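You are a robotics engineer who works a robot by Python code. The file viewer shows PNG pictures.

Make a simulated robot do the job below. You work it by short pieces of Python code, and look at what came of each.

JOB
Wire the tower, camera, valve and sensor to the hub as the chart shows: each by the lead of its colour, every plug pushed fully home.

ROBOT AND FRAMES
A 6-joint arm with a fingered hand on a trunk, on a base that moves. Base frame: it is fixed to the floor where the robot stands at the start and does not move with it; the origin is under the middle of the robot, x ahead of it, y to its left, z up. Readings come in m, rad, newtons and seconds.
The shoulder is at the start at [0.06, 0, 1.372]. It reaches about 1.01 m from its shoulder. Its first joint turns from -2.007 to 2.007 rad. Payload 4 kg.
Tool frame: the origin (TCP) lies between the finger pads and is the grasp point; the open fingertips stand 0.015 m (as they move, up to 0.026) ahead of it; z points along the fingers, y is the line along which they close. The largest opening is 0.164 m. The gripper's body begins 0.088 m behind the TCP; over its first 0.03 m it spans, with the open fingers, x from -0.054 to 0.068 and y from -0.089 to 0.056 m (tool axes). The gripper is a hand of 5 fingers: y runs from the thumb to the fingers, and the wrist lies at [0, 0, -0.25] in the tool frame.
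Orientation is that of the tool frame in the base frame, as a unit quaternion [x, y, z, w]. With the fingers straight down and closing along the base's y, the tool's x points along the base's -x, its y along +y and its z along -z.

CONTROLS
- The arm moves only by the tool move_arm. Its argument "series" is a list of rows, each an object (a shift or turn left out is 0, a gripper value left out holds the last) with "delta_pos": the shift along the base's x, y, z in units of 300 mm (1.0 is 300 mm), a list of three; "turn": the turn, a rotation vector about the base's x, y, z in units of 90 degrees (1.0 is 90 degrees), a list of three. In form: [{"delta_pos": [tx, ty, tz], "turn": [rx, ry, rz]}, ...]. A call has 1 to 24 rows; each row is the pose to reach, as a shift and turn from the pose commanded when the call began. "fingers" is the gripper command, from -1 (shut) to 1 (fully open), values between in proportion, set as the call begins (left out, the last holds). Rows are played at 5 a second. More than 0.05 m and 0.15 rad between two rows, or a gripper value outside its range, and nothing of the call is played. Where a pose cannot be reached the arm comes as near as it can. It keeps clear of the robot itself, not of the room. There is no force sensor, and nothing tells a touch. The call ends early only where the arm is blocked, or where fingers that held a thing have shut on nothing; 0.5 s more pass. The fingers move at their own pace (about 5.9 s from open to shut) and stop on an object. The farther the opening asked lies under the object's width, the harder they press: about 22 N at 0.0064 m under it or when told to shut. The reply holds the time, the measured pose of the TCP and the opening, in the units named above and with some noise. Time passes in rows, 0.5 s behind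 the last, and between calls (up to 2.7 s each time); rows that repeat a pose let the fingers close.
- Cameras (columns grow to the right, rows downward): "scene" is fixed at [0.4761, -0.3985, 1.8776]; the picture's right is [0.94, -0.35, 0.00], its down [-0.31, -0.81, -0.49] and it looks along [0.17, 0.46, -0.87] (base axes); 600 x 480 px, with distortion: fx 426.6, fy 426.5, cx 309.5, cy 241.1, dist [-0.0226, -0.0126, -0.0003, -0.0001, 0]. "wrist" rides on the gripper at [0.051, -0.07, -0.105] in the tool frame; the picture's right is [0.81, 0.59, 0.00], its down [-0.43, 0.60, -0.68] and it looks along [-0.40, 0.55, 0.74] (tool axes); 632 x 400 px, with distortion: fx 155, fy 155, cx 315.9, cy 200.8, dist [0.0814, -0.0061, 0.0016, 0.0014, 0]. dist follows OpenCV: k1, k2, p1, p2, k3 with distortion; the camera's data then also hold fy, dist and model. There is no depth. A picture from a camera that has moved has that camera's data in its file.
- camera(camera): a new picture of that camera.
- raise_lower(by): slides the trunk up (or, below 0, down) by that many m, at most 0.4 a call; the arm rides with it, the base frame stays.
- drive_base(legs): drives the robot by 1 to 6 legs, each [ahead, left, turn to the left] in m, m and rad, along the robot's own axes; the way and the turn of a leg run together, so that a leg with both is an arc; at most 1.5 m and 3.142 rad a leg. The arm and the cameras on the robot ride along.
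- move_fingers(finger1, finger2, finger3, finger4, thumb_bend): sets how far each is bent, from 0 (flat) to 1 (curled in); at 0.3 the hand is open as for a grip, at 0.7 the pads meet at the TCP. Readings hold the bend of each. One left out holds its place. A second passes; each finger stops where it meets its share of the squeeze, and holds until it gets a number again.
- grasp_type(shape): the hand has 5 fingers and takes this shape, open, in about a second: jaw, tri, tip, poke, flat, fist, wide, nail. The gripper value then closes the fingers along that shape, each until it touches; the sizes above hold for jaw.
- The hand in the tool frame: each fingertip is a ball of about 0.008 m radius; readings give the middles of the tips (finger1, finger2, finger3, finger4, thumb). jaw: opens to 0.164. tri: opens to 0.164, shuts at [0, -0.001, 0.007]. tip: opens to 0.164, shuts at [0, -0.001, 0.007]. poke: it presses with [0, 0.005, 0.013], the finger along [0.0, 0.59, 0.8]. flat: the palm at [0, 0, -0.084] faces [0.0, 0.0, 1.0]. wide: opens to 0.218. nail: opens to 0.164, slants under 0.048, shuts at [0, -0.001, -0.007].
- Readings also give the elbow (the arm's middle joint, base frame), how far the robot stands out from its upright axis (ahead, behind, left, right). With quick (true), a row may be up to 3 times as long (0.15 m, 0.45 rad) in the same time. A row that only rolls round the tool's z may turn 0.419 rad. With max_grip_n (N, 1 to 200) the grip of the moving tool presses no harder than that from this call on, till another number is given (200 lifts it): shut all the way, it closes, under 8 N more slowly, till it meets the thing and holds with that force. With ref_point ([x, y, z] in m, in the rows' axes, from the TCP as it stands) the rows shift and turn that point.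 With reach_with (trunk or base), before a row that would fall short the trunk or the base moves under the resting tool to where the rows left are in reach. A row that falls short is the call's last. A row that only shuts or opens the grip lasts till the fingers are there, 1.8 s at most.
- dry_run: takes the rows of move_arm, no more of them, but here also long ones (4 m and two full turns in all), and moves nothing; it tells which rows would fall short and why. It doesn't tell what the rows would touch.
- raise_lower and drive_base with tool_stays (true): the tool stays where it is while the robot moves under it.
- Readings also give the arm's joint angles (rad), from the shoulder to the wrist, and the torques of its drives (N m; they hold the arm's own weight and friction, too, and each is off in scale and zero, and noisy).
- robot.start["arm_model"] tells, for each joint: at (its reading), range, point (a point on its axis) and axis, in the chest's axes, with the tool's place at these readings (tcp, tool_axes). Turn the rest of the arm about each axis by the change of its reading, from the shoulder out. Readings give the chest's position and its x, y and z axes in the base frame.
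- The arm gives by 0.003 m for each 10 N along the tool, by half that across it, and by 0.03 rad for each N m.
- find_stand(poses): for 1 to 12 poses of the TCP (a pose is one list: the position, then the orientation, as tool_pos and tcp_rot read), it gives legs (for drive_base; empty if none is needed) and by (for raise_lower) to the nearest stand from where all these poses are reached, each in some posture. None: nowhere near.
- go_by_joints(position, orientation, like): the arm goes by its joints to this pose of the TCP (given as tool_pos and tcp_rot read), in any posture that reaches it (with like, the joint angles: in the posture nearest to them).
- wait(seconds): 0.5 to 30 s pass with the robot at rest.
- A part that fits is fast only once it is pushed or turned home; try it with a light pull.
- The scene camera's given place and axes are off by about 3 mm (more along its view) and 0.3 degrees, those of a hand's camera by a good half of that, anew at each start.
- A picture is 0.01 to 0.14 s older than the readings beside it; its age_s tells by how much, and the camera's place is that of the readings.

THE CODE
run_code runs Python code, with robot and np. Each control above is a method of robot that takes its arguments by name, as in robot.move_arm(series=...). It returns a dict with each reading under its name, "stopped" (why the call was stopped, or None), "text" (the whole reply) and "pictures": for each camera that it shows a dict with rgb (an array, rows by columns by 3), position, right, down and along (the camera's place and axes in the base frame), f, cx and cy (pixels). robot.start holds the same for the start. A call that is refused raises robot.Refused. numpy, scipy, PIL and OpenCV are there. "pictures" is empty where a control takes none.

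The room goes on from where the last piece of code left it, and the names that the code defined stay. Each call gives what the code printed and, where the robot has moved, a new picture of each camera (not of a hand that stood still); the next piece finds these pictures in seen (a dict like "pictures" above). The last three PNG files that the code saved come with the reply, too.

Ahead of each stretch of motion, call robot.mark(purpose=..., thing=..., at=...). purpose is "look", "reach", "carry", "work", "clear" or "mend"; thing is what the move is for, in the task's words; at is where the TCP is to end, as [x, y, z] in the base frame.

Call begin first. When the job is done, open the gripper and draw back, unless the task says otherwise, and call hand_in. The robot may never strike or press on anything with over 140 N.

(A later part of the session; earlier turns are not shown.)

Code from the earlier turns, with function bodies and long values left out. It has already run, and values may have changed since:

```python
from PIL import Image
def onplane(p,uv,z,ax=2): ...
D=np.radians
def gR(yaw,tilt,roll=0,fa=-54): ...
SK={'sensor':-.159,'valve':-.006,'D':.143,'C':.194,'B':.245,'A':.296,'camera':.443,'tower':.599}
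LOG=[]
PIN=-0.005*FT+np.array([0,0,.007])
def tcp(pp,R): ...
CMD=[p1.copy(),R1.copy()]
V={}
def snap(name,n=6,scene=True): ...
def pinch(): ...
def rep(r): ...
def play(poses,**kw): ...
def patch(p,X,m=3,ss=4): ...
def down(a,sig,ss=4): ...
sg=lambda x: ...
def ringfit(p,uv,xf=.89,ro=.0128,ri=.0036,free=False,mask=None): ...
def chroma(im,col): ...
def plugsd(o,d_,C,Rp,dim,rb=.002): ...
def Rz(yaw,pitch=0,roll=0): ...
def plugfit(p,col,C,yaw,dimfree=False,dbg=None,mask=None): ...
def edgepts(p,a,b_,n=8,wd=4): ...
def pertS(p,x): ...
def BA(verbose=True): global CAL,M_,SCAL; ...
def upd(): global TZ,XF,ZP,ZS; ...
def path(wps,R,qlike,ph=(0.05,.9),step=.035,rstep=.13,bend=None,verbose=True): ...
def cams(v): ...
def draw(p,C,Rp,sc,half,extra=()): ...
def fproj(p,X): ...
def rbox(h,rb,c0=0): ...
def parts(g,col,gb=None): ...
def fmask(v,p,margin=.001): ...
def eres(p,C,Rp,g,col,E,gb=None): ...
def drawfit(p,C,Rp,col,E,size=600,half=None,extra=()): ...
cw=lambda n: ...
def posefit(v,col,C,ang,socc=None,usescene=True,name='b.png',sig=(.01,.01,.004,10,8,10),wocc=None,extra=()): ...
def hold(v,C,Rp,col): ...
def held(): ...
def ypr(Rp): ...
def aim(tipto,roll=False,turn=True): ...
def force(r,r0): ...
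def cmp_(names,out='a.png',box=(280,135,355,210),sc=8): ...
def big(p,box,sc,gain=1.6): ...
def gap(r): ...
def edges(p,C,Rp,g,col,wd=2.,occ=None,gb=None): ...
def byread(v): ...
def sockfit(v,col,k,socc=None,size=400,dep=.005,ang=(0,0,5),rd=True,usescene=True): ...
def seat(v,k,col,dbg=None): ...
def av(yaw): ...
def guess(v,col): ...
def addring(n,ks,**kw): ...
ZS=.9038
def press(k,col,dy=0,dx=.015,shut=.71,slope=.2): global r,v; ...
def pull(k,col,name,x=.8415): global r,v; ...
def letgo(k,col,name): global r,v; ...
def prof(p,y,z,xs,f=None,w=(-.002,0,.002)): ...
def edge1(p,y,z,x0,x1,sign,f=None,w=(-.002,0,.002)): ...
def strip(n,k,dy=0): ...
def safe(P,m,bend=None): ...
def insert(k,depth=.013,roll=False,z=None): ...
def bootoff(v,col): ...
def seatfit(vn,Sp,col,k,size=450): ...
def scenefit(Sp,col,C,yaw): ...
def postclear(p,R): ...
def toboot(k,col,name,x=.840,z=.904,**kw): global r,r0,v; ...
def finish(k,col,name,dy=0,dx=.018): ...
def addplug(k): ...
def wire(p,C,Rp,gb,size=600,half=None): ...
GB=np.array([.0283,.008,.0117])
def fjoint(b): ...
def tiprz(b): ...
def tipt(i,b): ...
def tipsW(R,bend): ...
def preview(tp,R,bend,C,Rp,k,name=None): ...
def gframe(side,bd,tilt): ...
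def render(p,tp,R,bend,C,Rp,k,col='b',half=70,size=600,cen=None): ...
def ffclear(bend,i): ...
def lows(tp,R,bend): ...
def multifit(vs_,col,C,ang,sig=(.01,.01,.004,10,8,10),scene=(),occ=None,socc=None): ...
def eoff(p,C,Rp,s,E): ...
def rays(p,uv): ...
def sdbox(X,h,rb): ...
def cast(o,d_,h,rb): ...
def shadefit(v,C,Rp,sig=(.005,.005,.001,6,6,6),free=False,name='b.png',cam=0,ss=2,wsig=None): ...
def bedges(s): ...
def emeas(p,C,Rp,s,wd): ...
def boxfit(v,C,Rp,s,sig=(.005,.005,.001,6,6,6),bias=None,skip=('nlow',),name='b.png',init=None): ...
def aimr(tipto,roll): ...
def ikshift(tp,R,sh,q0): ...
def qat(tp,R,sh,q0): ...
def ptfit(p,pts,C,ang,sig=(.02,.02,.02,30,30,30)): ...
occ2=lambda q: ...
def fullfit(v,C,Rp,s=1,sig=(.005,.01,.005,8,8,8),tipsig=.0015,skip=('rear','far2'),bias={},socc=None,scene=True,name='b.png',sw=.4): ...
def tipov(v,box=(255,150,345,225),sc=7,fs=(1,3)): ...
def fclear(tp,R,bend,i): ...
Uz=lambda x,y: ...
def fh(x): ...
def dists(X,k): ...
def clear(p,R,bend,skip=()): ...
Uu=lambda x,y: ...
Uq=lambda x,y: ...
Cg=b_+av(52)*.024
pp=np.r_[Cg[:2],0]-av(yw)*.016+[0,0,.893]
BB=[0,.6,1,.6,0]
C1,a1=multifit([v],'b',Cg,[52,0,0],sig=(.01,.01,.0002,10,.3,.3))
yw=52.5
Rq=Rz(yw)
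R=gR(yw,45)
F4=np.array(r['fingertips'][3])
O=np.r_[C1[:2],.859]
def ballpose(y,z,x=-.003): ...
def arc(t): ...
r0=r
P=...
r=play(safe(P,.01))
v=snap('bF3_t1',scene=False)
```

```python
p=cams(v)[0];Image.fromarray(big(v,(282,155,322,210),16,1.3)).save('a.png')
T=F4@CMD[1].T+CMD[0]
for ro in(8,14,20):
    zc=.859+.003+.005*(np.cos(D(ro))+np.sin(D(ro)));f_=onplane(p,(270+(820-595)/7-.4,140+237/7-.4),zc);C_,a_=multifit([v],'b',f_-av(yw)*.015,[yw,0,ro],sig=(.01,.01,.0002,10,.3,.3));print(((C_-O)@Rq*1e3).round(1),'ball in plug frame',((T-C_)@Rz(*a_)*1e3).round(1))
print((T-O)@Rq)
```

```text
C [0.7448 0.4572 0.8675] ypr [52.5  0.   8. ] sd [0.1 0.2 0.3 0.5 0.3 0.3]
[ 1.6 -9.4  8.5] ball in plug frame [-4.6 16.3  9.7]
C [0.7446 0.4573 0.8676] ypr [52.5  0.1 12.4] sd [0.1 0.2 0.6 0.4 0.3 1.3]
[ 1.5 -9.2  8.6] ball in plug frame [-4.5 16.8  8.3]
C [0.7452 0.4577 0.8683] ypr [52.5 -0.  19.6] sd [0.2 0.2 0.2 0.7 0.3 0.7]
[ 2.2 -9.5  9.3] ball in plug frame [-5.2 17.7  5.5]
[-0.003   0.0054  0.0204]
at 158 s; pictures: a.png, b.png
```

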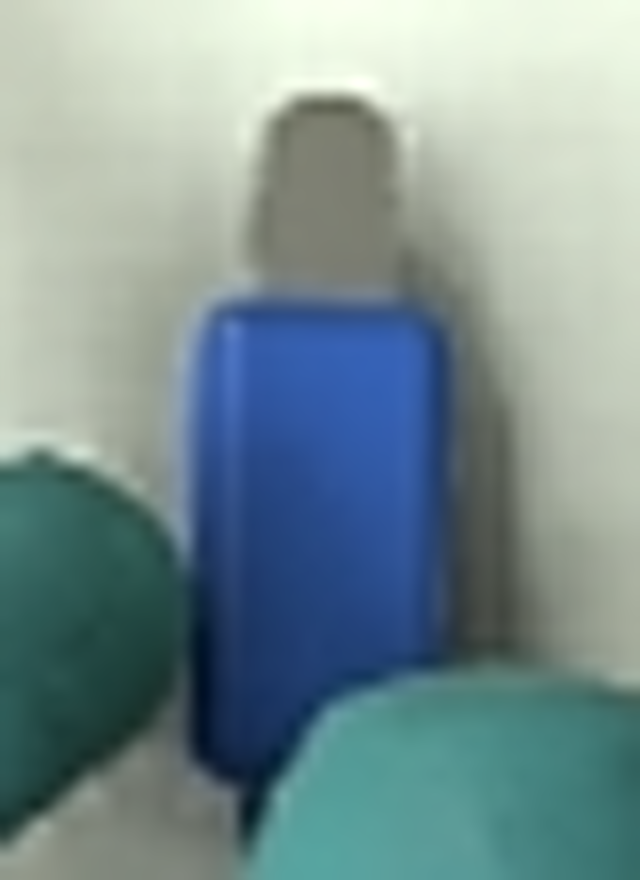

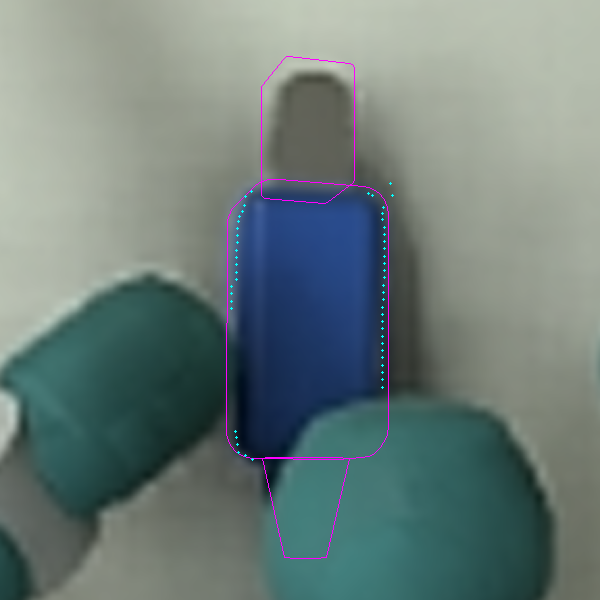

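```python
def arc2(t):
    t=D(t);t0=D(12);h=.0133-.0075*(t-t0);return -.01305-.003*(t-t0)+.0217*np.cos(t)-h*np.sin(t),.003+.0217*np.sin(t)+h*np.cos(t)
print([np.round(np.array(arc2(t))*1e3,1).tolist() for t in(12,20,28,36,44,52,60,75,90)])
r=play(safe([ballpose(*arc2(t)) for t in(19,26,33,40,47)],.01));print(r['fingertips'][3])
v=snap('bF3_t2',scene=False);Image.fromarray(np.hstack([big(V['bF3_t1'],(275,150,330,215),10,1.3),big(v,(275,150,330,215),10,1.3)])).save('a.png')
```

```text
[[5.4, 20.5], [2.7, 21.9], [0.0, 23.1], [-2.7, 24.0], [-5.4, 24.6], [-8.1, 25.1], [-10.8, 25.3], [-15.6, 25.3], [-20.2, 24.7]]
clearance (0.0307, 'camera', 'f1_17')
t 159.2 stop None pinch [0.7628 0.441  0.8866] err mm [-0.6  0.   0.5] deg [-0.07  0.11  0.03] q [-0.31  0.92  1.91  2.26  0.55 -0.28] tq [  0.27 -21.92  -6.32   0.17   0.88   0.01] bend [0.06, 0.6, 1.0, 0.6, 0.11] chest z 1.2607
[-0.0271, -0.0088, 0.0071]
at 159 s; pictures: scene, wrist, a.png
```

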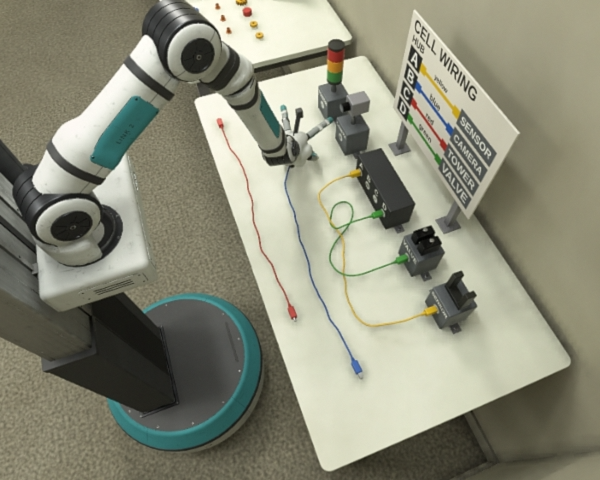

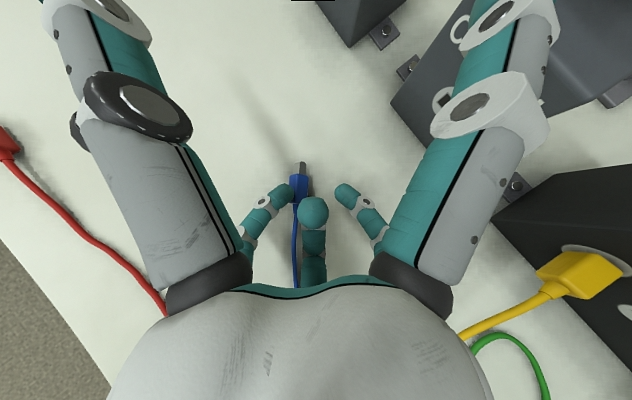

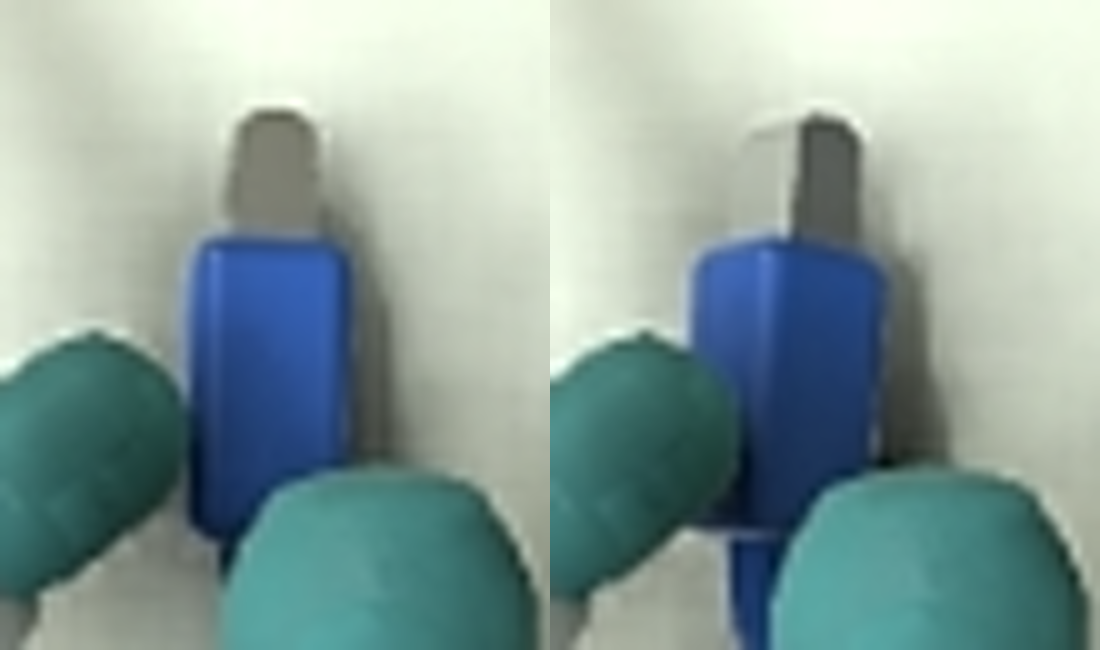

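```python
p=cams(v)[0];ro=41;zc=.859+.0103;f_=onplane(p,(275+(790-550)/10-.45,150+262/10-.45),zc);C_,a_=multifit([v],'b',f_-av(yw)*.0145,[yw,0,ro],sig=(.01,.01,.0002,10,.3,.3));T=F4@CMD[1].T+CMD[0];print(((C_-O)@Rq*1e3).round(1),'ball in plug frame',((T-C_)@Rz(*a_)*1e3).round(1))
r=play(safe([ballpose(*(np.array(arc2(t))+[0,.001*(t-47)/43])) for t in(55,64,73,82,90)],.01));print(r['fingertips'][3],force(r,r0))
v=snap('bF3_t3',scene=False);Image.fromarray(np.hstack([big(V['bF3_t2'],(265,150,330,215),10,1.3),big(v,(265,150,330,215),10,1.3)])).save('a.png')
```

```text
C [0.7512 0.4527 0.8693] ypr [48.5  0.  41. ] sd [0.1 0.1 0.2 0.2 0.3 0.3]
[  1.9 -17.2  10.3] ball in plug frame [-5.6 17.4  4.2]
clearance (0.0233, 'camera', 'f1_17')
t 160.7 stop None pinch [0.7737 0.4326 0.8875] err mm [-0.6  0.4 -0.2] deg [-0.08 -0.   -0.01] q [-0.28  0.92  1.88  2.2   0.55 -0.25] tq [ -0.26 -22.08  -6.08   0.32   1.01  -0.06] bend [0.06, 0.6, 1.0, 0.6, 0.11] chest z 1.2607
[-0.0278, -0.0094, 0.006] [ 2.119   0.7593 -1.4864]
at 161 s; pictures: scene, wrist, b.png, a.png
```

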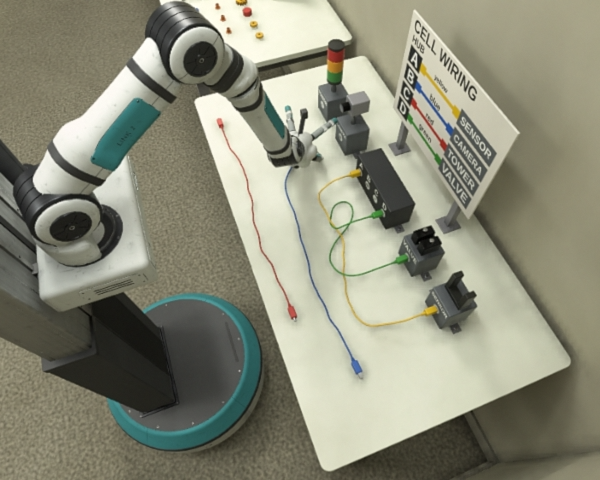

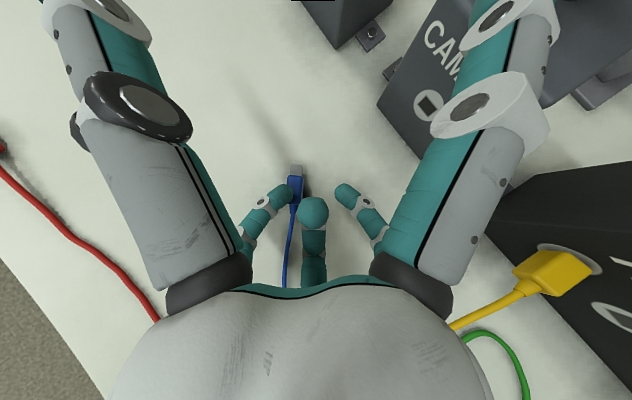

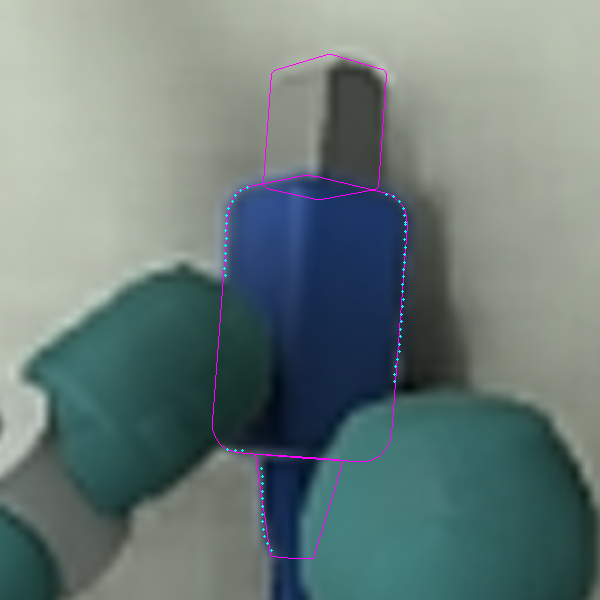

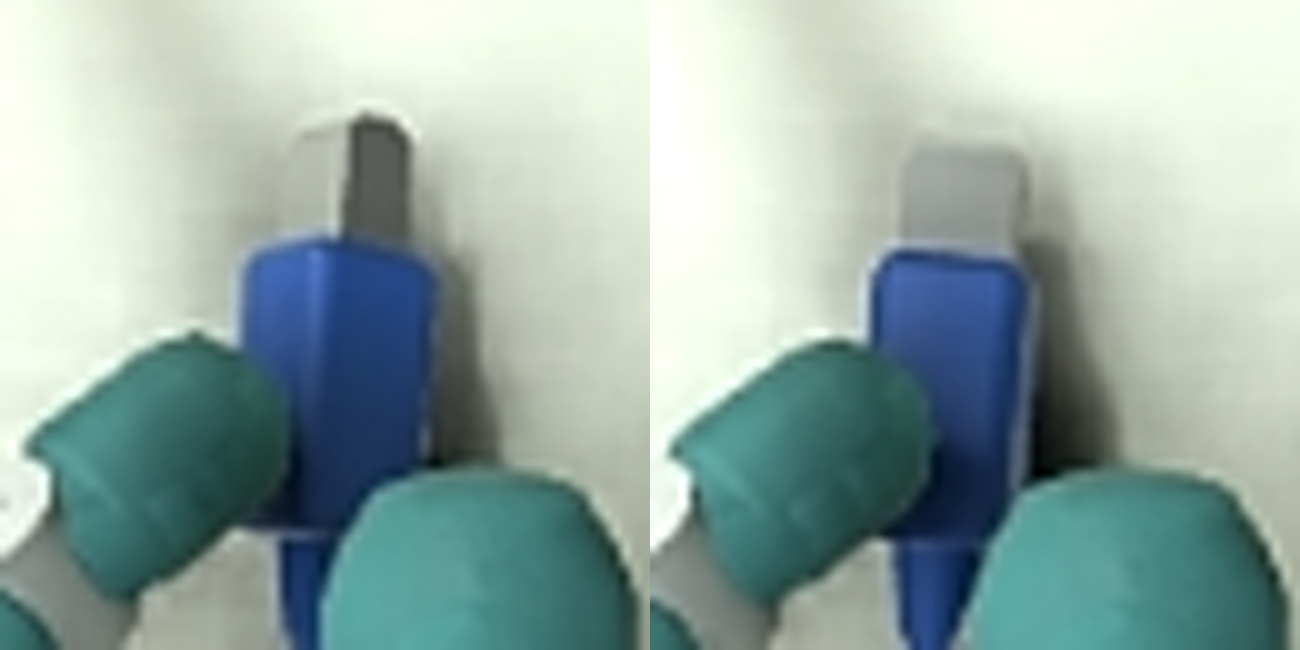

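```python
GB[1],GB[2]=.0117,.008
p=cams(v)[0];f_=onplane(p,(265+(950-650)/10-.45,150+250/10-.45),.872);C2,a2=multifit([v],'b',np.r_[(f_-av(49)*.015)[:2],.867],[49,0,0],sig=(.01,.01,.0002,10,.3,.3));Image.open('b.png').save('c.png')
T=F4@CMD[1].T+CMD[0];Rq2=Rz(a2[0]);cur=(T-C2)@Rq2;print('ball in plug frame',(cur*1e3).round(1))
robot.mark(purpose='reach',thing='blue plug for the camera',at=tcp(np.r_[C2[:2],.872]-av(a2[0])*.004,R).tolist())
r=play([(CMD[0]+Rq2@d_,R) for d_ in np.array([[0,.0005,.0013],[0,.003,.002]])]);print(r['fingertips'][3],force(r,r0))
v=snap('bF3_t4');Image.fromarray(np.hstack([big(V['bF3_t3'],(265,150,330,215),10,1.3),big(v,(265,150,330,215),10,1.3)])).save('a.png')
C3,a3=multifit([v],'b',C2,a2,sig=(.01,.01,.0002,10,.3,.3))
```

```text
C [0.7582 0.446  0.8669] ypr [49.  -0.   0.3] sd [0.2 0.2 0.2 0.2 0.3 0.5]
ball in plug frame [-4.2  6.4 17.8]
t 161.5 stop None pinch [0.7714 0.4346 0.8895] err mm [-0.3 -1.3  1.2] deg [-0.16  0.04 -0.14] q [-0.29  0.92  1.9   2.22  0.55 -0.25] tq [ -0.11 -21.8   -6.07   0.28   1.05  -0.05] bend [0.06, 0.6, 1.0, 0.6, 0.11] chest z 1.2607
[-0.0269, -0.0091, 0.0072] [ 1.9066  0.7051 -1.3361]
C [0.7583 0.4501 0.8669] ypr [46.1 -0.  -0.4] sd [0.3 0.4 0.2 0.4 0.3 1.2]
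at 162 s; pictures: scene, wrist, c.png, a.png, b.png
```

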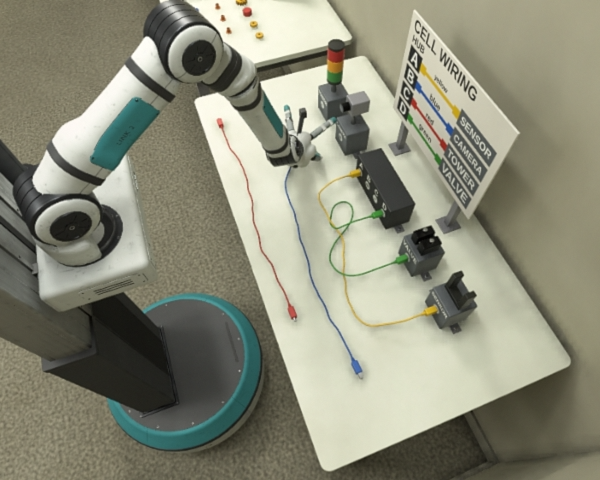

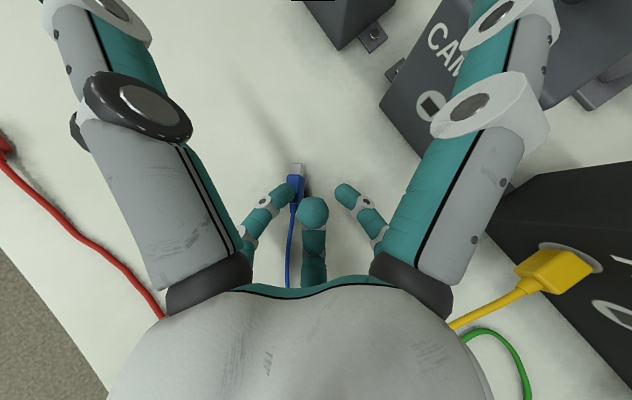

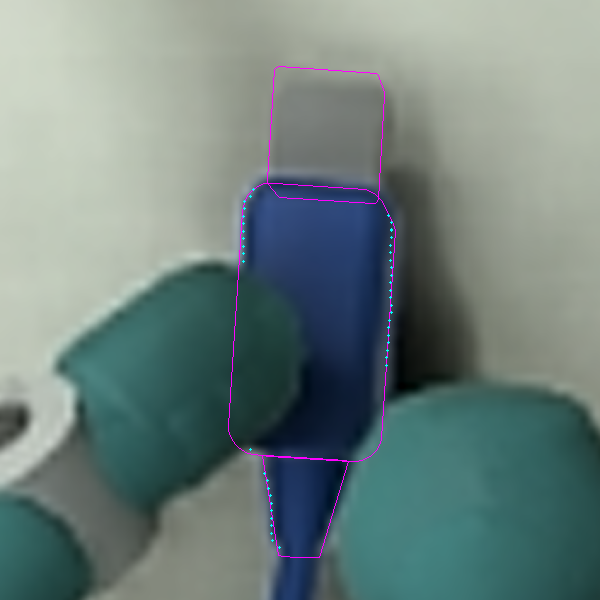

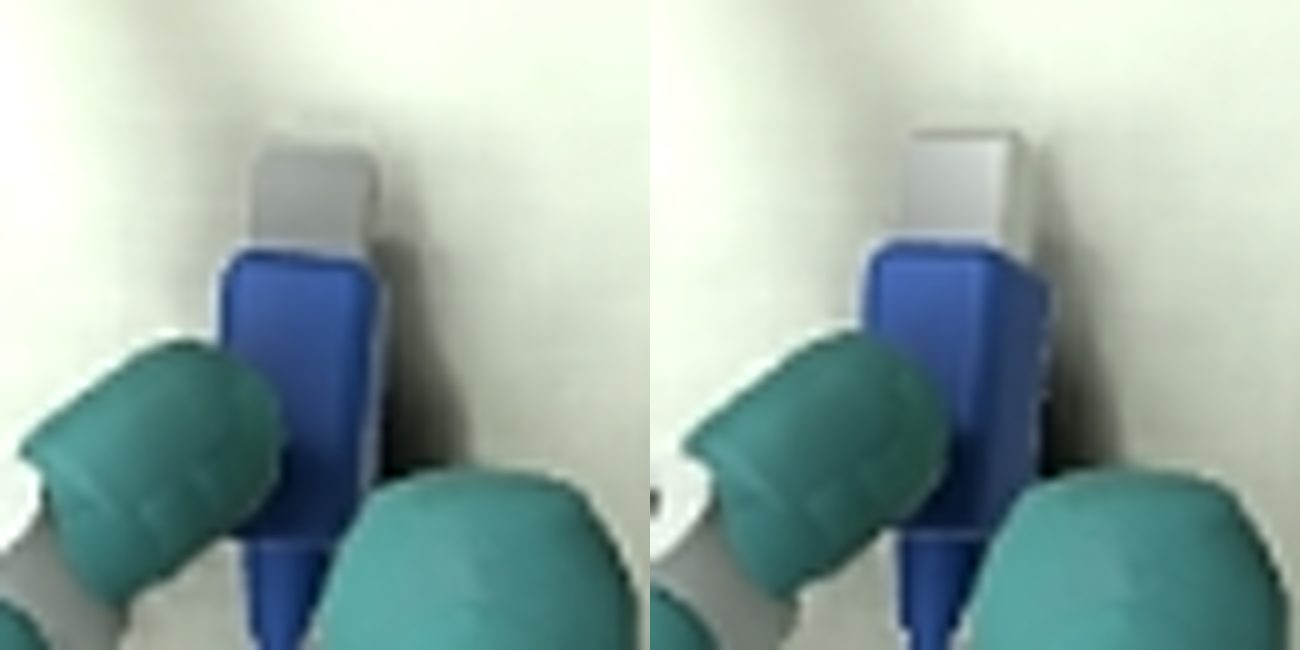

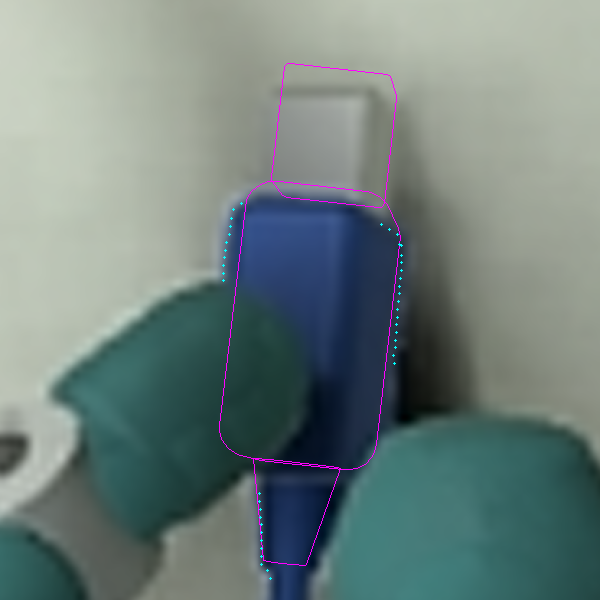

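```python
TB=.665
def thpose(y,z,x,t,F=None):
    R_=gR(yw,t);return (O+Rq@[x,y,z]-R_@(tipt(4,TB) if F is None else F),R_)
Osave=O.copy();O=Osave+Rq@[.0015,-.0075,0]
for f1 in(0,.3,.45):
  for q_ in((.020,.019,.009,15),(.0155,.017,.009,15),(.0129,.0205,.009,22),(.001,.0248,.009,33),(-.0127,.0245,.009,37)):
    p_,R_=thpose(*q_);print(f1,q_,clear(p_,R_,[f1,.6,1,.6,TB])[:3],qat(p_,R_,[0,0,0],r['joint angles']))
O=Osave
for t in(37,40,45):
    R_=gR(0,t);print(t,clear(tcp([.862,SK['camera'],ZS+.003],R_),R_,[0,.67,1,.67,0])[:4])
```

```text
0 (0.02, 0.019, 0.009, 15) [(0.0061, 'table', 'f2_17'), (0.0395, 'camera', 'f1_17'), (0.0561, 'tower', 'f1_17')] [-0.48, 0.9, 1.7, 0.36, 0.32, 1.75]
0 (0.0155, 0.017, 0.009, 15) [(0.0041, 'table', 'f2_17'), (0.0352, 'camera', 'f1_17'), (0.0559, 'tower', 'f1_17')] [-0.47, 0.91, 1.69, 0.36, 0.33, 1.74]
0 (0.0129, 0.0205, 0.009, 22) [(0.0052, 'table', 'f2_17'), (0.0343, 'camera', 'f1_17'), (0.0614, 'tower', 'f1_17')] [-0.44, 0.89, 1.78, 0.91, 0.22, 1.16]
0 (0.001, 0.0248, 0.009, 33) [(0.0059, 'table', 'f2_17'), (0.0297, 'camera', 'f1_17'), (0.0641, 'lens', 'f1_11')] [-0.38, 0.89, 1.86, 1.96, 0.31, 0.07]
0 (-0.0127, 0.0245, 0.009, 37) [(0.0044, 'table', 'f2_17'), (0.0215, 'camera', 'f1_17'), (0.0528, 'post', 'f1_17')] [-0.34, 0.91, 1.86, 2.09, 0.39, -0.09]
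0.3 (0.02, 0.019, 0.009, 15) [(0.0061, 'table', 'f2_17'), (0.0611, 'camera', 'f1_17'), (0.0765, 'tower', 'f1_17')] [-0.48, 0.9, 1.7, 0.36, 0.32, 1.75]
0.3 (0.0155, 0.017, 0.009, 15) [(0.0041, 'table', 'f2_17'), (0.057, 'camera', 'f1_17'), (0.0755, 'tower', 'f1_17')] [-0.47, 0.91, 1.69, 0.36, 0.33, 1.74]
0.3 (0.0129, 0.0205, 0.009, 22) [(0.0052, 'table', 'f2_17'), (0.0558, 'camera', 'f1_17'), (0.0774, 'tower', 'f1_17')] [-0.44, 0.89, 1.78, 0.91, 0.22, 1.16]
0.3 (0.001, 0.0248, 0.009, 33) [(0.0059, 'table', 'f2_17'), (0.0489, 'camera', 'f1_17'), (0.0817, 'tower', 'f1_17')] [-0.38, 0.89, 1.86, 1.96, 0.31, 0.07]
0.3 (-0.0127, 0.0245, 0.009, 37) [(0.0044, 'table', 'f2_17'), (0.0396, 'camera', 'f1_17'), (0.0712, 'post', 'f1_17')] [-0.34, 0.91, 1.86, 2.09, 0.39, -0.09]
0.45 (0.02, 0.019, 0.009, 15) [(0.0061, 'table', 'f2_17'), (0.0801, 'camera', 'f1_11'), (0.099, 'tower', 'f1_11')] [-0.48, 0.9, 1.7, 0.36, 0.32, 1.75]
0.45 (0.0155, 0.017, 0.009, 15) [(0.0041, 'table', 'f2_17'), (0.0764, 'camera', 'f1_11'), (0.0977, 'tower', 'f1_11')] [-0.47, 0.91, 1.69, 0.36, 0.33, 1.74]
0.45 (0.0129, 0.0205, 0.009, 22) [(0.0052, 'table', 'f2_17'), (0.0771, 'camera', 'f1_11'), (0.0963, 'lens', 'f1_5')] [-0.44, 0.89, 1.78, 0.91, 0.22, 1.16]
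0.45 (0.001, 0.0248, 0.009, 33) [(0.0059, 'table', 'f2_17'), (0.0727, 'camera', 'f1_11'), (0.0898, 'lens', 'f1_5')] [-0.38, 0.89, 1.86, 1.96, 0.31, 0.07]
0.45 (-0.0127, 0.0245, 0.009, 37) [(0.0044, 'table', 'f2_17'), (0.0637, 'camera', 'f1_11'), (0.0828, 'lens', 'f1_5')] [-0.34, 0.91, 1.86, 2.09, 0.39, -0.09]
37 [(0.0102, 'lens', 'cam'), (0.0134, 'camera', 'f2_17'), (0.0172, 'camhead', 'cam'), (0.0395, 'post', 'f5_9')]
40 [(0.0134, 'camera', 'f2_17'), (0.0142, 'lens', 'cam'), (0.0249, 'camhead', 'f1_9'), (0.0408, 'table', 'f2_17')]
45 [(0.0135, 'camera', 'f2_17'), (0.0229, 'lens', 'cam'), (0.0278, 'camhead', 'f1_10'), (0.0408, 'table', 'f2_17')]
at 162 s; pictures: none, as the robot has not moved
```

```python
O=Osave+Rq@[.0015,-.0075,0]
robot.mark(purpose='mend',thing='roll the blue plug onto its wide face and hold it down',at=thpose(-.0127,.0245,.009,37)[0].tolist())
r=robot.move_fingers(thumb_bend=TB);rep(r)
p_,R_=thpose(.021,.031,.008,15);BB=[0,.6,1,.6,TB]
P=path([pinch()+Rq@[0,.012,.006],p_+R_@PIN],R_,[-.48,.9,0,1.7,.36,.32,1.75],ph=(.1,1),bend=BB,step=.01);safe(P,.01,BB);safe(P,.01,[0,.6,1,.6,.2])
r=play(P);print(r['fingertips'])
v=snap('bF4_h');Image.fromarray(big(v,(260,130,370,230),9,1.3)).save('a.png')
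```

```text
t 162.9 stop None pinch [0.7714 0.4346 0.8895] err mm [-0.1 -1.4  1.1] deg [-0.16  0.04 -0.14] q [-0.29  0.92  1.89  2.21  0.55 -0.25] tq [ -0.09 -22.4   -6.28   0.24   0.95  -0.02] bend [0.06, 0.6, 1.0, 0.6, 0.59] chest z 1.2607
[0.768 0.438 0.893] yaw 53 pitch -1 [-0.29  0.9   1.89  2.15  0.54 -0.18] (0.0289, 'camera', 'f1_17') 0.0237
[0.764 0.44  0.895] yaw 54 pitch -3 [-0.28  0.9   1.87  1.96  0.52  0.02] (0.0241, 'camera', 'f1_17') 0.024
[0.761 0.442 0.895] yaw 55 pitch -6 [-0.28  0.9   1.83  1.77  0.5   0.22] (0.0188, 'camera', 'f1_17') 0.0234
[0.758 0.444 0.895] yaw 56 pitch -9 [-0.29  0.89  1.8   1.58  0.48  0.43] (0.015, 'camera', 'f1_17') 0.0227
[0.755 0.446 0.895] yaw 57 pitch -13 [-0.31  0.89  1.77  1.39  0.45  0.63] (0.0135, 'camera', 'f1_17') 0.0223
[0.751 0.448 0.894] yaw 57 pitch -16 [-0.33  0.88  1.75  1.2   0.43  0.84] (0.0146, 'camera', 'f1_17') 0.022
[0.747 0.45  0.894] yaw 57 pitch -20 [-0.36  0.88  1.73  1.    0.41  1.05] (0.0173, 'camera', 'f1_17') 0.0219
[0.743 0.452 0.892] yaw 56 pitch -23 [-0.39  0.88  1.72  0.81  0.39  1.25] (0.0217, 'camera', 'f1_17') 0.0217
[0.739 0.454 0.891] yaw 55 pitch -26 [-0.42  0.87  1.71  0.63  0.37  1.46] (0.0276, 'camera', 'f1_17') 0.0212
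[0.733 0.457 0.888] yaw 53 pitch -29 [-0.45  0.87  1.71  0.46  0.35  1.64] (0.0346, 'camera', 'f1_17') 0.0199
[0.728 0.459 0.886] yaw 53 pitch -30 [-0.48  0.87  1.72  0.34  0.33  1.76] (0.0407, 'camera', 'f1_17') 0.0181
11 rows; end [-0.48  0.87  1.72  0.34  0.33  1.76] min clear (0.0135, 'camera', 'f1_17') (0.0181, 'table', 'f2_17')
clearance (0.0135, 'camera', 'f1_17')
clearance (0.0135, 'camera', 'f1_17')
t 165.5 stop None pinch [0.7284 0.4588 0.8855] err mm [-0.1  0.1  0.2] deg [ 0.03 -0.02  0.23] q [-0.48  0.87  1.72  0.34  0.34  1.76] tq [  0.28 -22.95  -7.66   0.23  -0.22  -0.07] bend [0.06, 0.6, 1.0, 0.6, 0.68] chest z 1.2619
[[0.1108, -0.0364, -0.0099], [0.0161, 0.0226, 0.0072], [0.0121, -0.0164, -0.0478], [-0.0269, -0.0091, 0.0072], [-0.0007, -0.0102, 0.0007]]
at 166 s; pictures: scene, wrist, a.png
```

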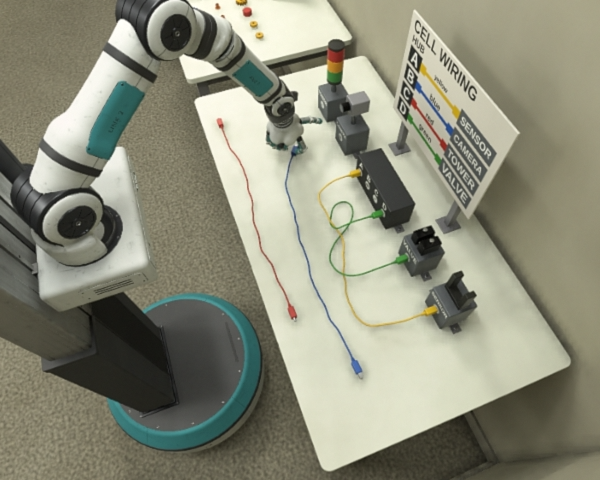

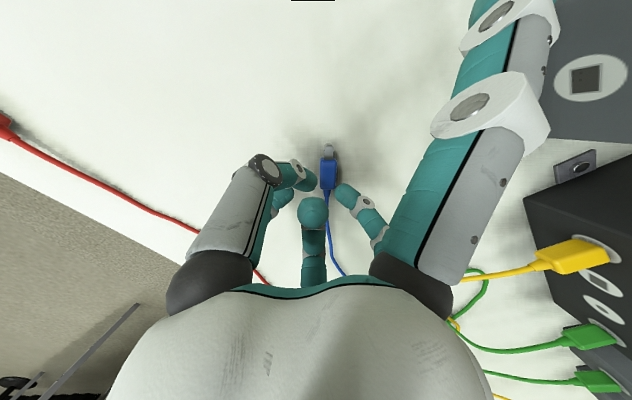

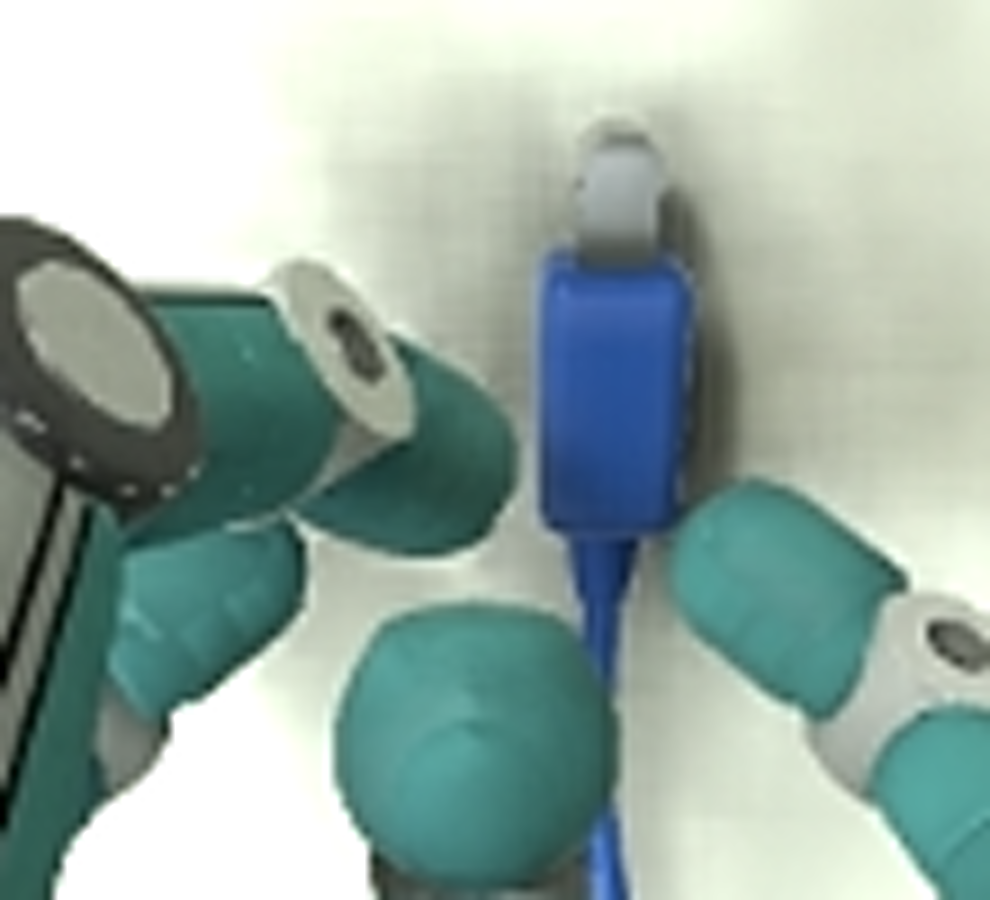

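```python
r=robot.wait(seconds=.5);rep(r);print(r['fingertips'])
v=snap('bF4_h2');Image.fromarray(np.hstack([tipov(V['bF4_h'],(270,135,360,215),fs=(1,3,4)),tipov(v,(270,135,360,215),fs=(1,3,4))])).save('a.png')
GB[1],GB[2]=.008,.0117
p=cams(v)[0];f_=onplane(p,(260+617/9-.45,130+282/9-.45),.8745);C1,a1=multifit([v],'b',np.r_[(f_-av(52)*.013)[:2],.867],[52,0,0],sig=(.01,.01,.0002,10,.3,.3),scene=[v])
GB[1],GB[2]=.0117,.008
for r_ in LOG:
    if r_['time']>95 and r_['time']<106: print(r_['time'],r_['bend'][0],r_['fingertips'][0])
```

```text
t 166.0 stop None pinch [0.7284 0.4588 0.8855] err mm [ 0.1 -0.2  0.1] deg [ 0.03 -0.02  0.23] q [-0.48  0.87  1.72  0.34  0.34  1.76] tq [ -0.08 -23.16  -7.68   0.18  -0.19  -0.06] bend [0.06, 0.6, 1.0, 0.6, 0.68] chest z 1.2619
[[0.1108, -0.0364, -0.0099], [0.0161, 0.0226, 0.0072], [0.0121, -0.0164, -0.0478], [-0.0269, -0.0091, 0.0072], [-0.0007, -0.0102, 0.0007]]
C [0.7455 0.4584 0.867 ] ypr [52.  -0.  -0.5] sd [0.1 0.2 0.2 0.2 0.3 0.6]
95.4 0.64 [0.0202, -0.0052, 0.007]
96.8 0.64 [0.0202, -0.0052, 0.007]
98.1 0.64 [0.0202, -0.0052, 0.007]
99.2 0.64 [0.0202, -0.0052, 0.007]
102.2 0.64 [0.0202, -0.0052, 0.007]
103.5 0.44 [0.057, -0.0181, 0.0128]
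104.5 0.4 [0.0638, -0.0214, 0.0117]
105.5 0.2 [0.0982, -0.0316, -0.0003]
at 166 s; pictures: scene, wrist, a.png, b.png
```

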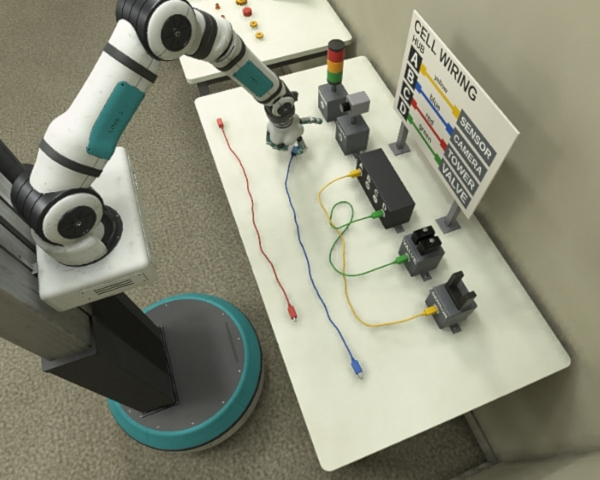

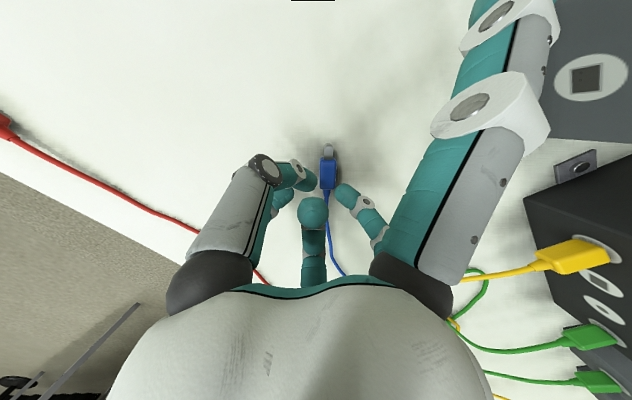

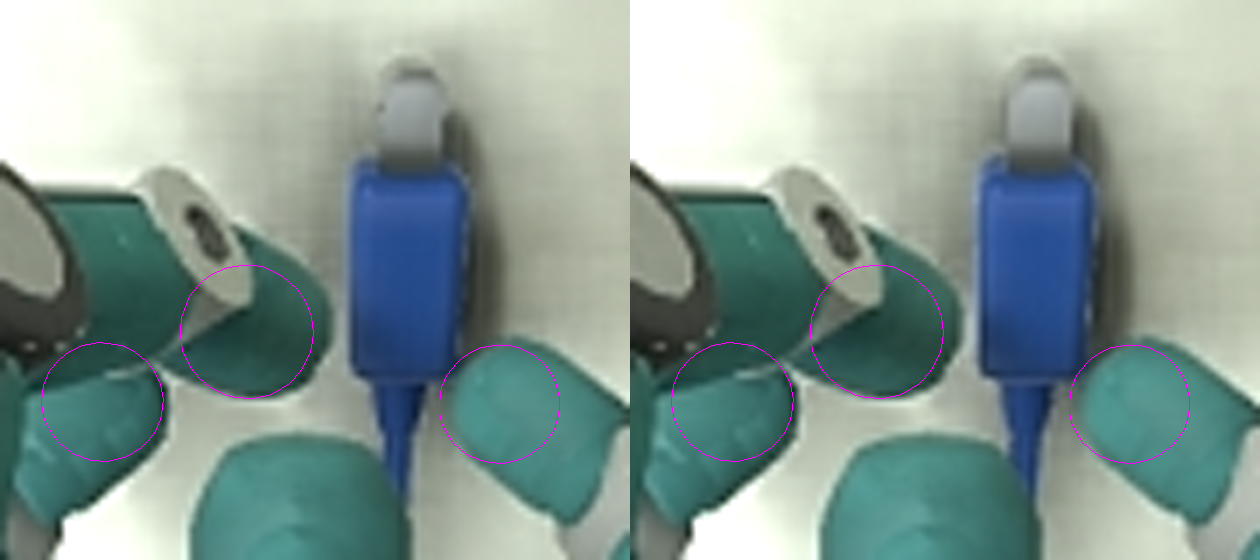

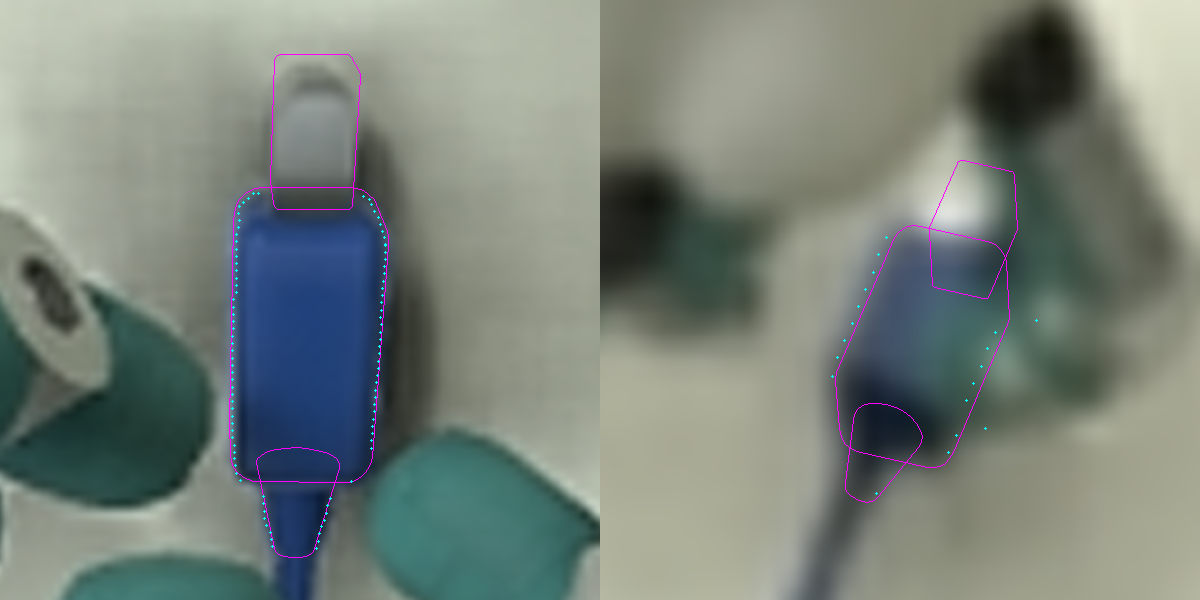

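```python
r=robot.move_fingers(thumb_bend=.66);rep(r);print(r['fingertips'])
v=snap('bF4_h3',scene=False);Image.fromarray(np.hstack([tipov(V['bF4_h2'],(270,135,360,215),fs=(1,3,4)),tipov(v,(270,135,360,215),fs=(1,3,4))])).save('a.png')
```

```text
t 166.9 stop None pinch [0.7284 0.4588 0.8855] err mm [ 0.1 -0.2  0.1] deg [ 0.03 -0.02  0.23] q [-0.48  0.87  1.72  0.34  0.34  1.76] tq [ -0.07 -23.5   -7.75   0.14  -0.24  -0.04] bend [0.06, 0.6, 1.0, 0.6, 0.68] chest z 1.2619
[[0.1108, -0.0364, -0.0099], [0.0161, 0.0226, 0.0072], [0.0121, -0.0164, -0.0478], [-0.0269, -0.0091, 0.0072], [-0.0007, -0.0102, 0.0007]]
at 167 s; pictures: scene, wrist, a.png
```

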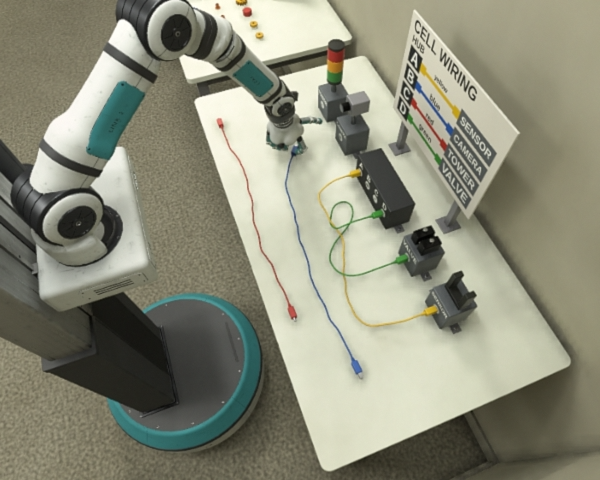

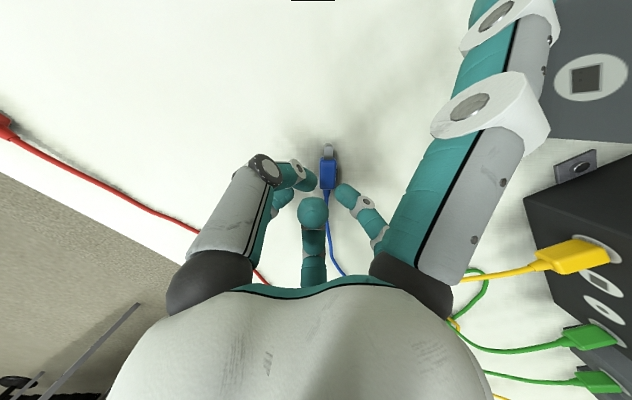

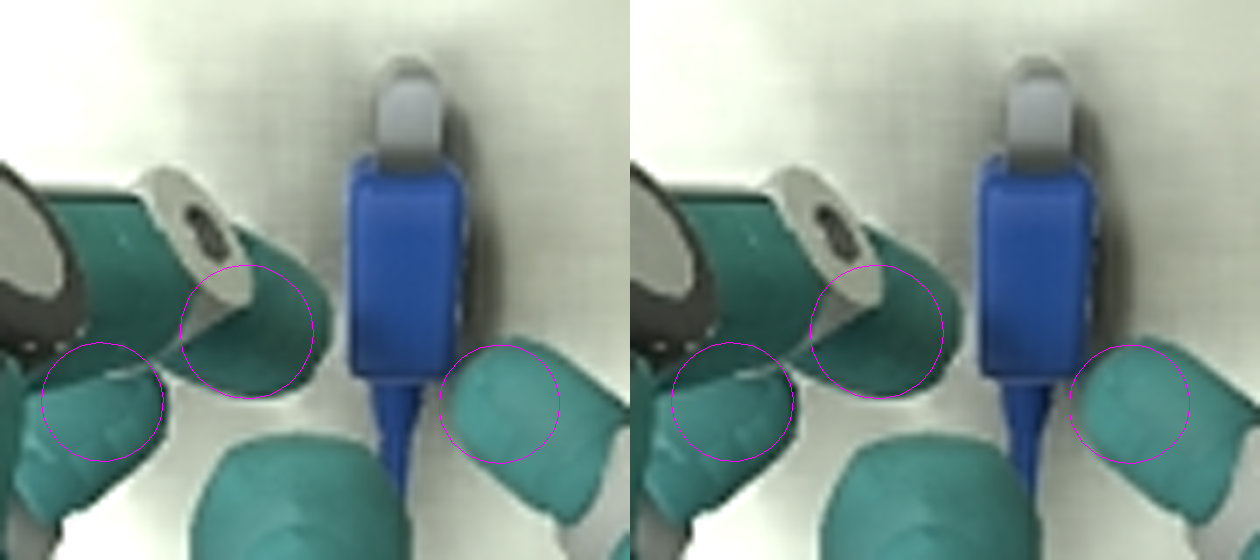

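```python
r=robot.move_fingers(thumb_bend=.635);rep(r);print(r['fingertips'])
v=snap('bF4_h4',scene=False);Image.fromarray(np.hstack([tipov(V['bF4_h2'],(270,135,360,215),fs=(1,3,4)),tipov(v,(270,135,360,215),fs=(1,3,4))])).save('a.png')
print([(r_['time'],r_['bend'][4],r_['fingertips'][4]) for r_ in LOG if r_['time']>122 or r_['time']<16][:60:2],LOG[-5]['fingertips'][4])
```

```text
t 167.8 stop None pinch [0.7284 0.4588 0.8855] err mm [ 0.1 -0.2  0.1] deg [ 0.03 -0.02  0.23] q [-0.48  0.87  1.72  0.34  0.34  1.76] tq [  0.03 -23.39  -7.58   0.13  -0.21  -0.02] bend [0.06, 0.6, 1.0, 0.6, 0.64] chest z 1.2619
[[0.1108, -0.0364, -0.0099], [0.0161, 0.0226, 0.0072], [0.0121, -0.0164, -0.0478], [-0.0269, -0.0091, 0.0072], [-0.0002, -0.0156, -0.0004]]
[(2.0, 0.0, [-0.0005, -0.1192, -0.0124]), (6.2, 0.0, [-0.0005, -0.1192, -0.0124]), (12.8, 0.0, [-0.0005, -0.1192, -0.0124]), (14.7, 0.0, [-0.0005, -0.1192, -0.0124]), (123.0, 0.3, [-0.0002, -0.0972, 0.0051]), (125.6, 0.18, [0.0003, -0.0932, 0.006]), (128.3, 0.3, [-0.0003, -0.0967, 0.0045]), (129.9, 0.3, [-0.0003, -0.0973, 0.0035]), (132.1, 0.31, [0.0, -0.0979, 0.0044]), (135.2, 0.32, [0.0004, -0.093, 0.0056]), (141.7, 0.3, [0.0009, -0.0975, 0.0034]), (145.8, 0.22, [0.0006, -0.122, -0.0153]), (149.4, 0.11, [-0.0002, -0.1251, -0.0174]), (152.8, 0.11, [-0.0002, -0.1251, -0.0174]), (157.8, 0.11, [-0.0002, -0.1251, -0.0174]), (160.7, 0.11, [-0.0002, -0.1251, -0.0174]), (162.9, 0.59, [-0.0006, -0.0415, 0.0103]), (166.0, 0.68, [-0.0007, -0.0102, 0.0007]), (167.8, 0.64, [-0.0002, -0.0156, -0.0004])] [-0.0006, -0.0415, 0.0103]
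at 168 s; pictures: scene, wrist, a.png
```

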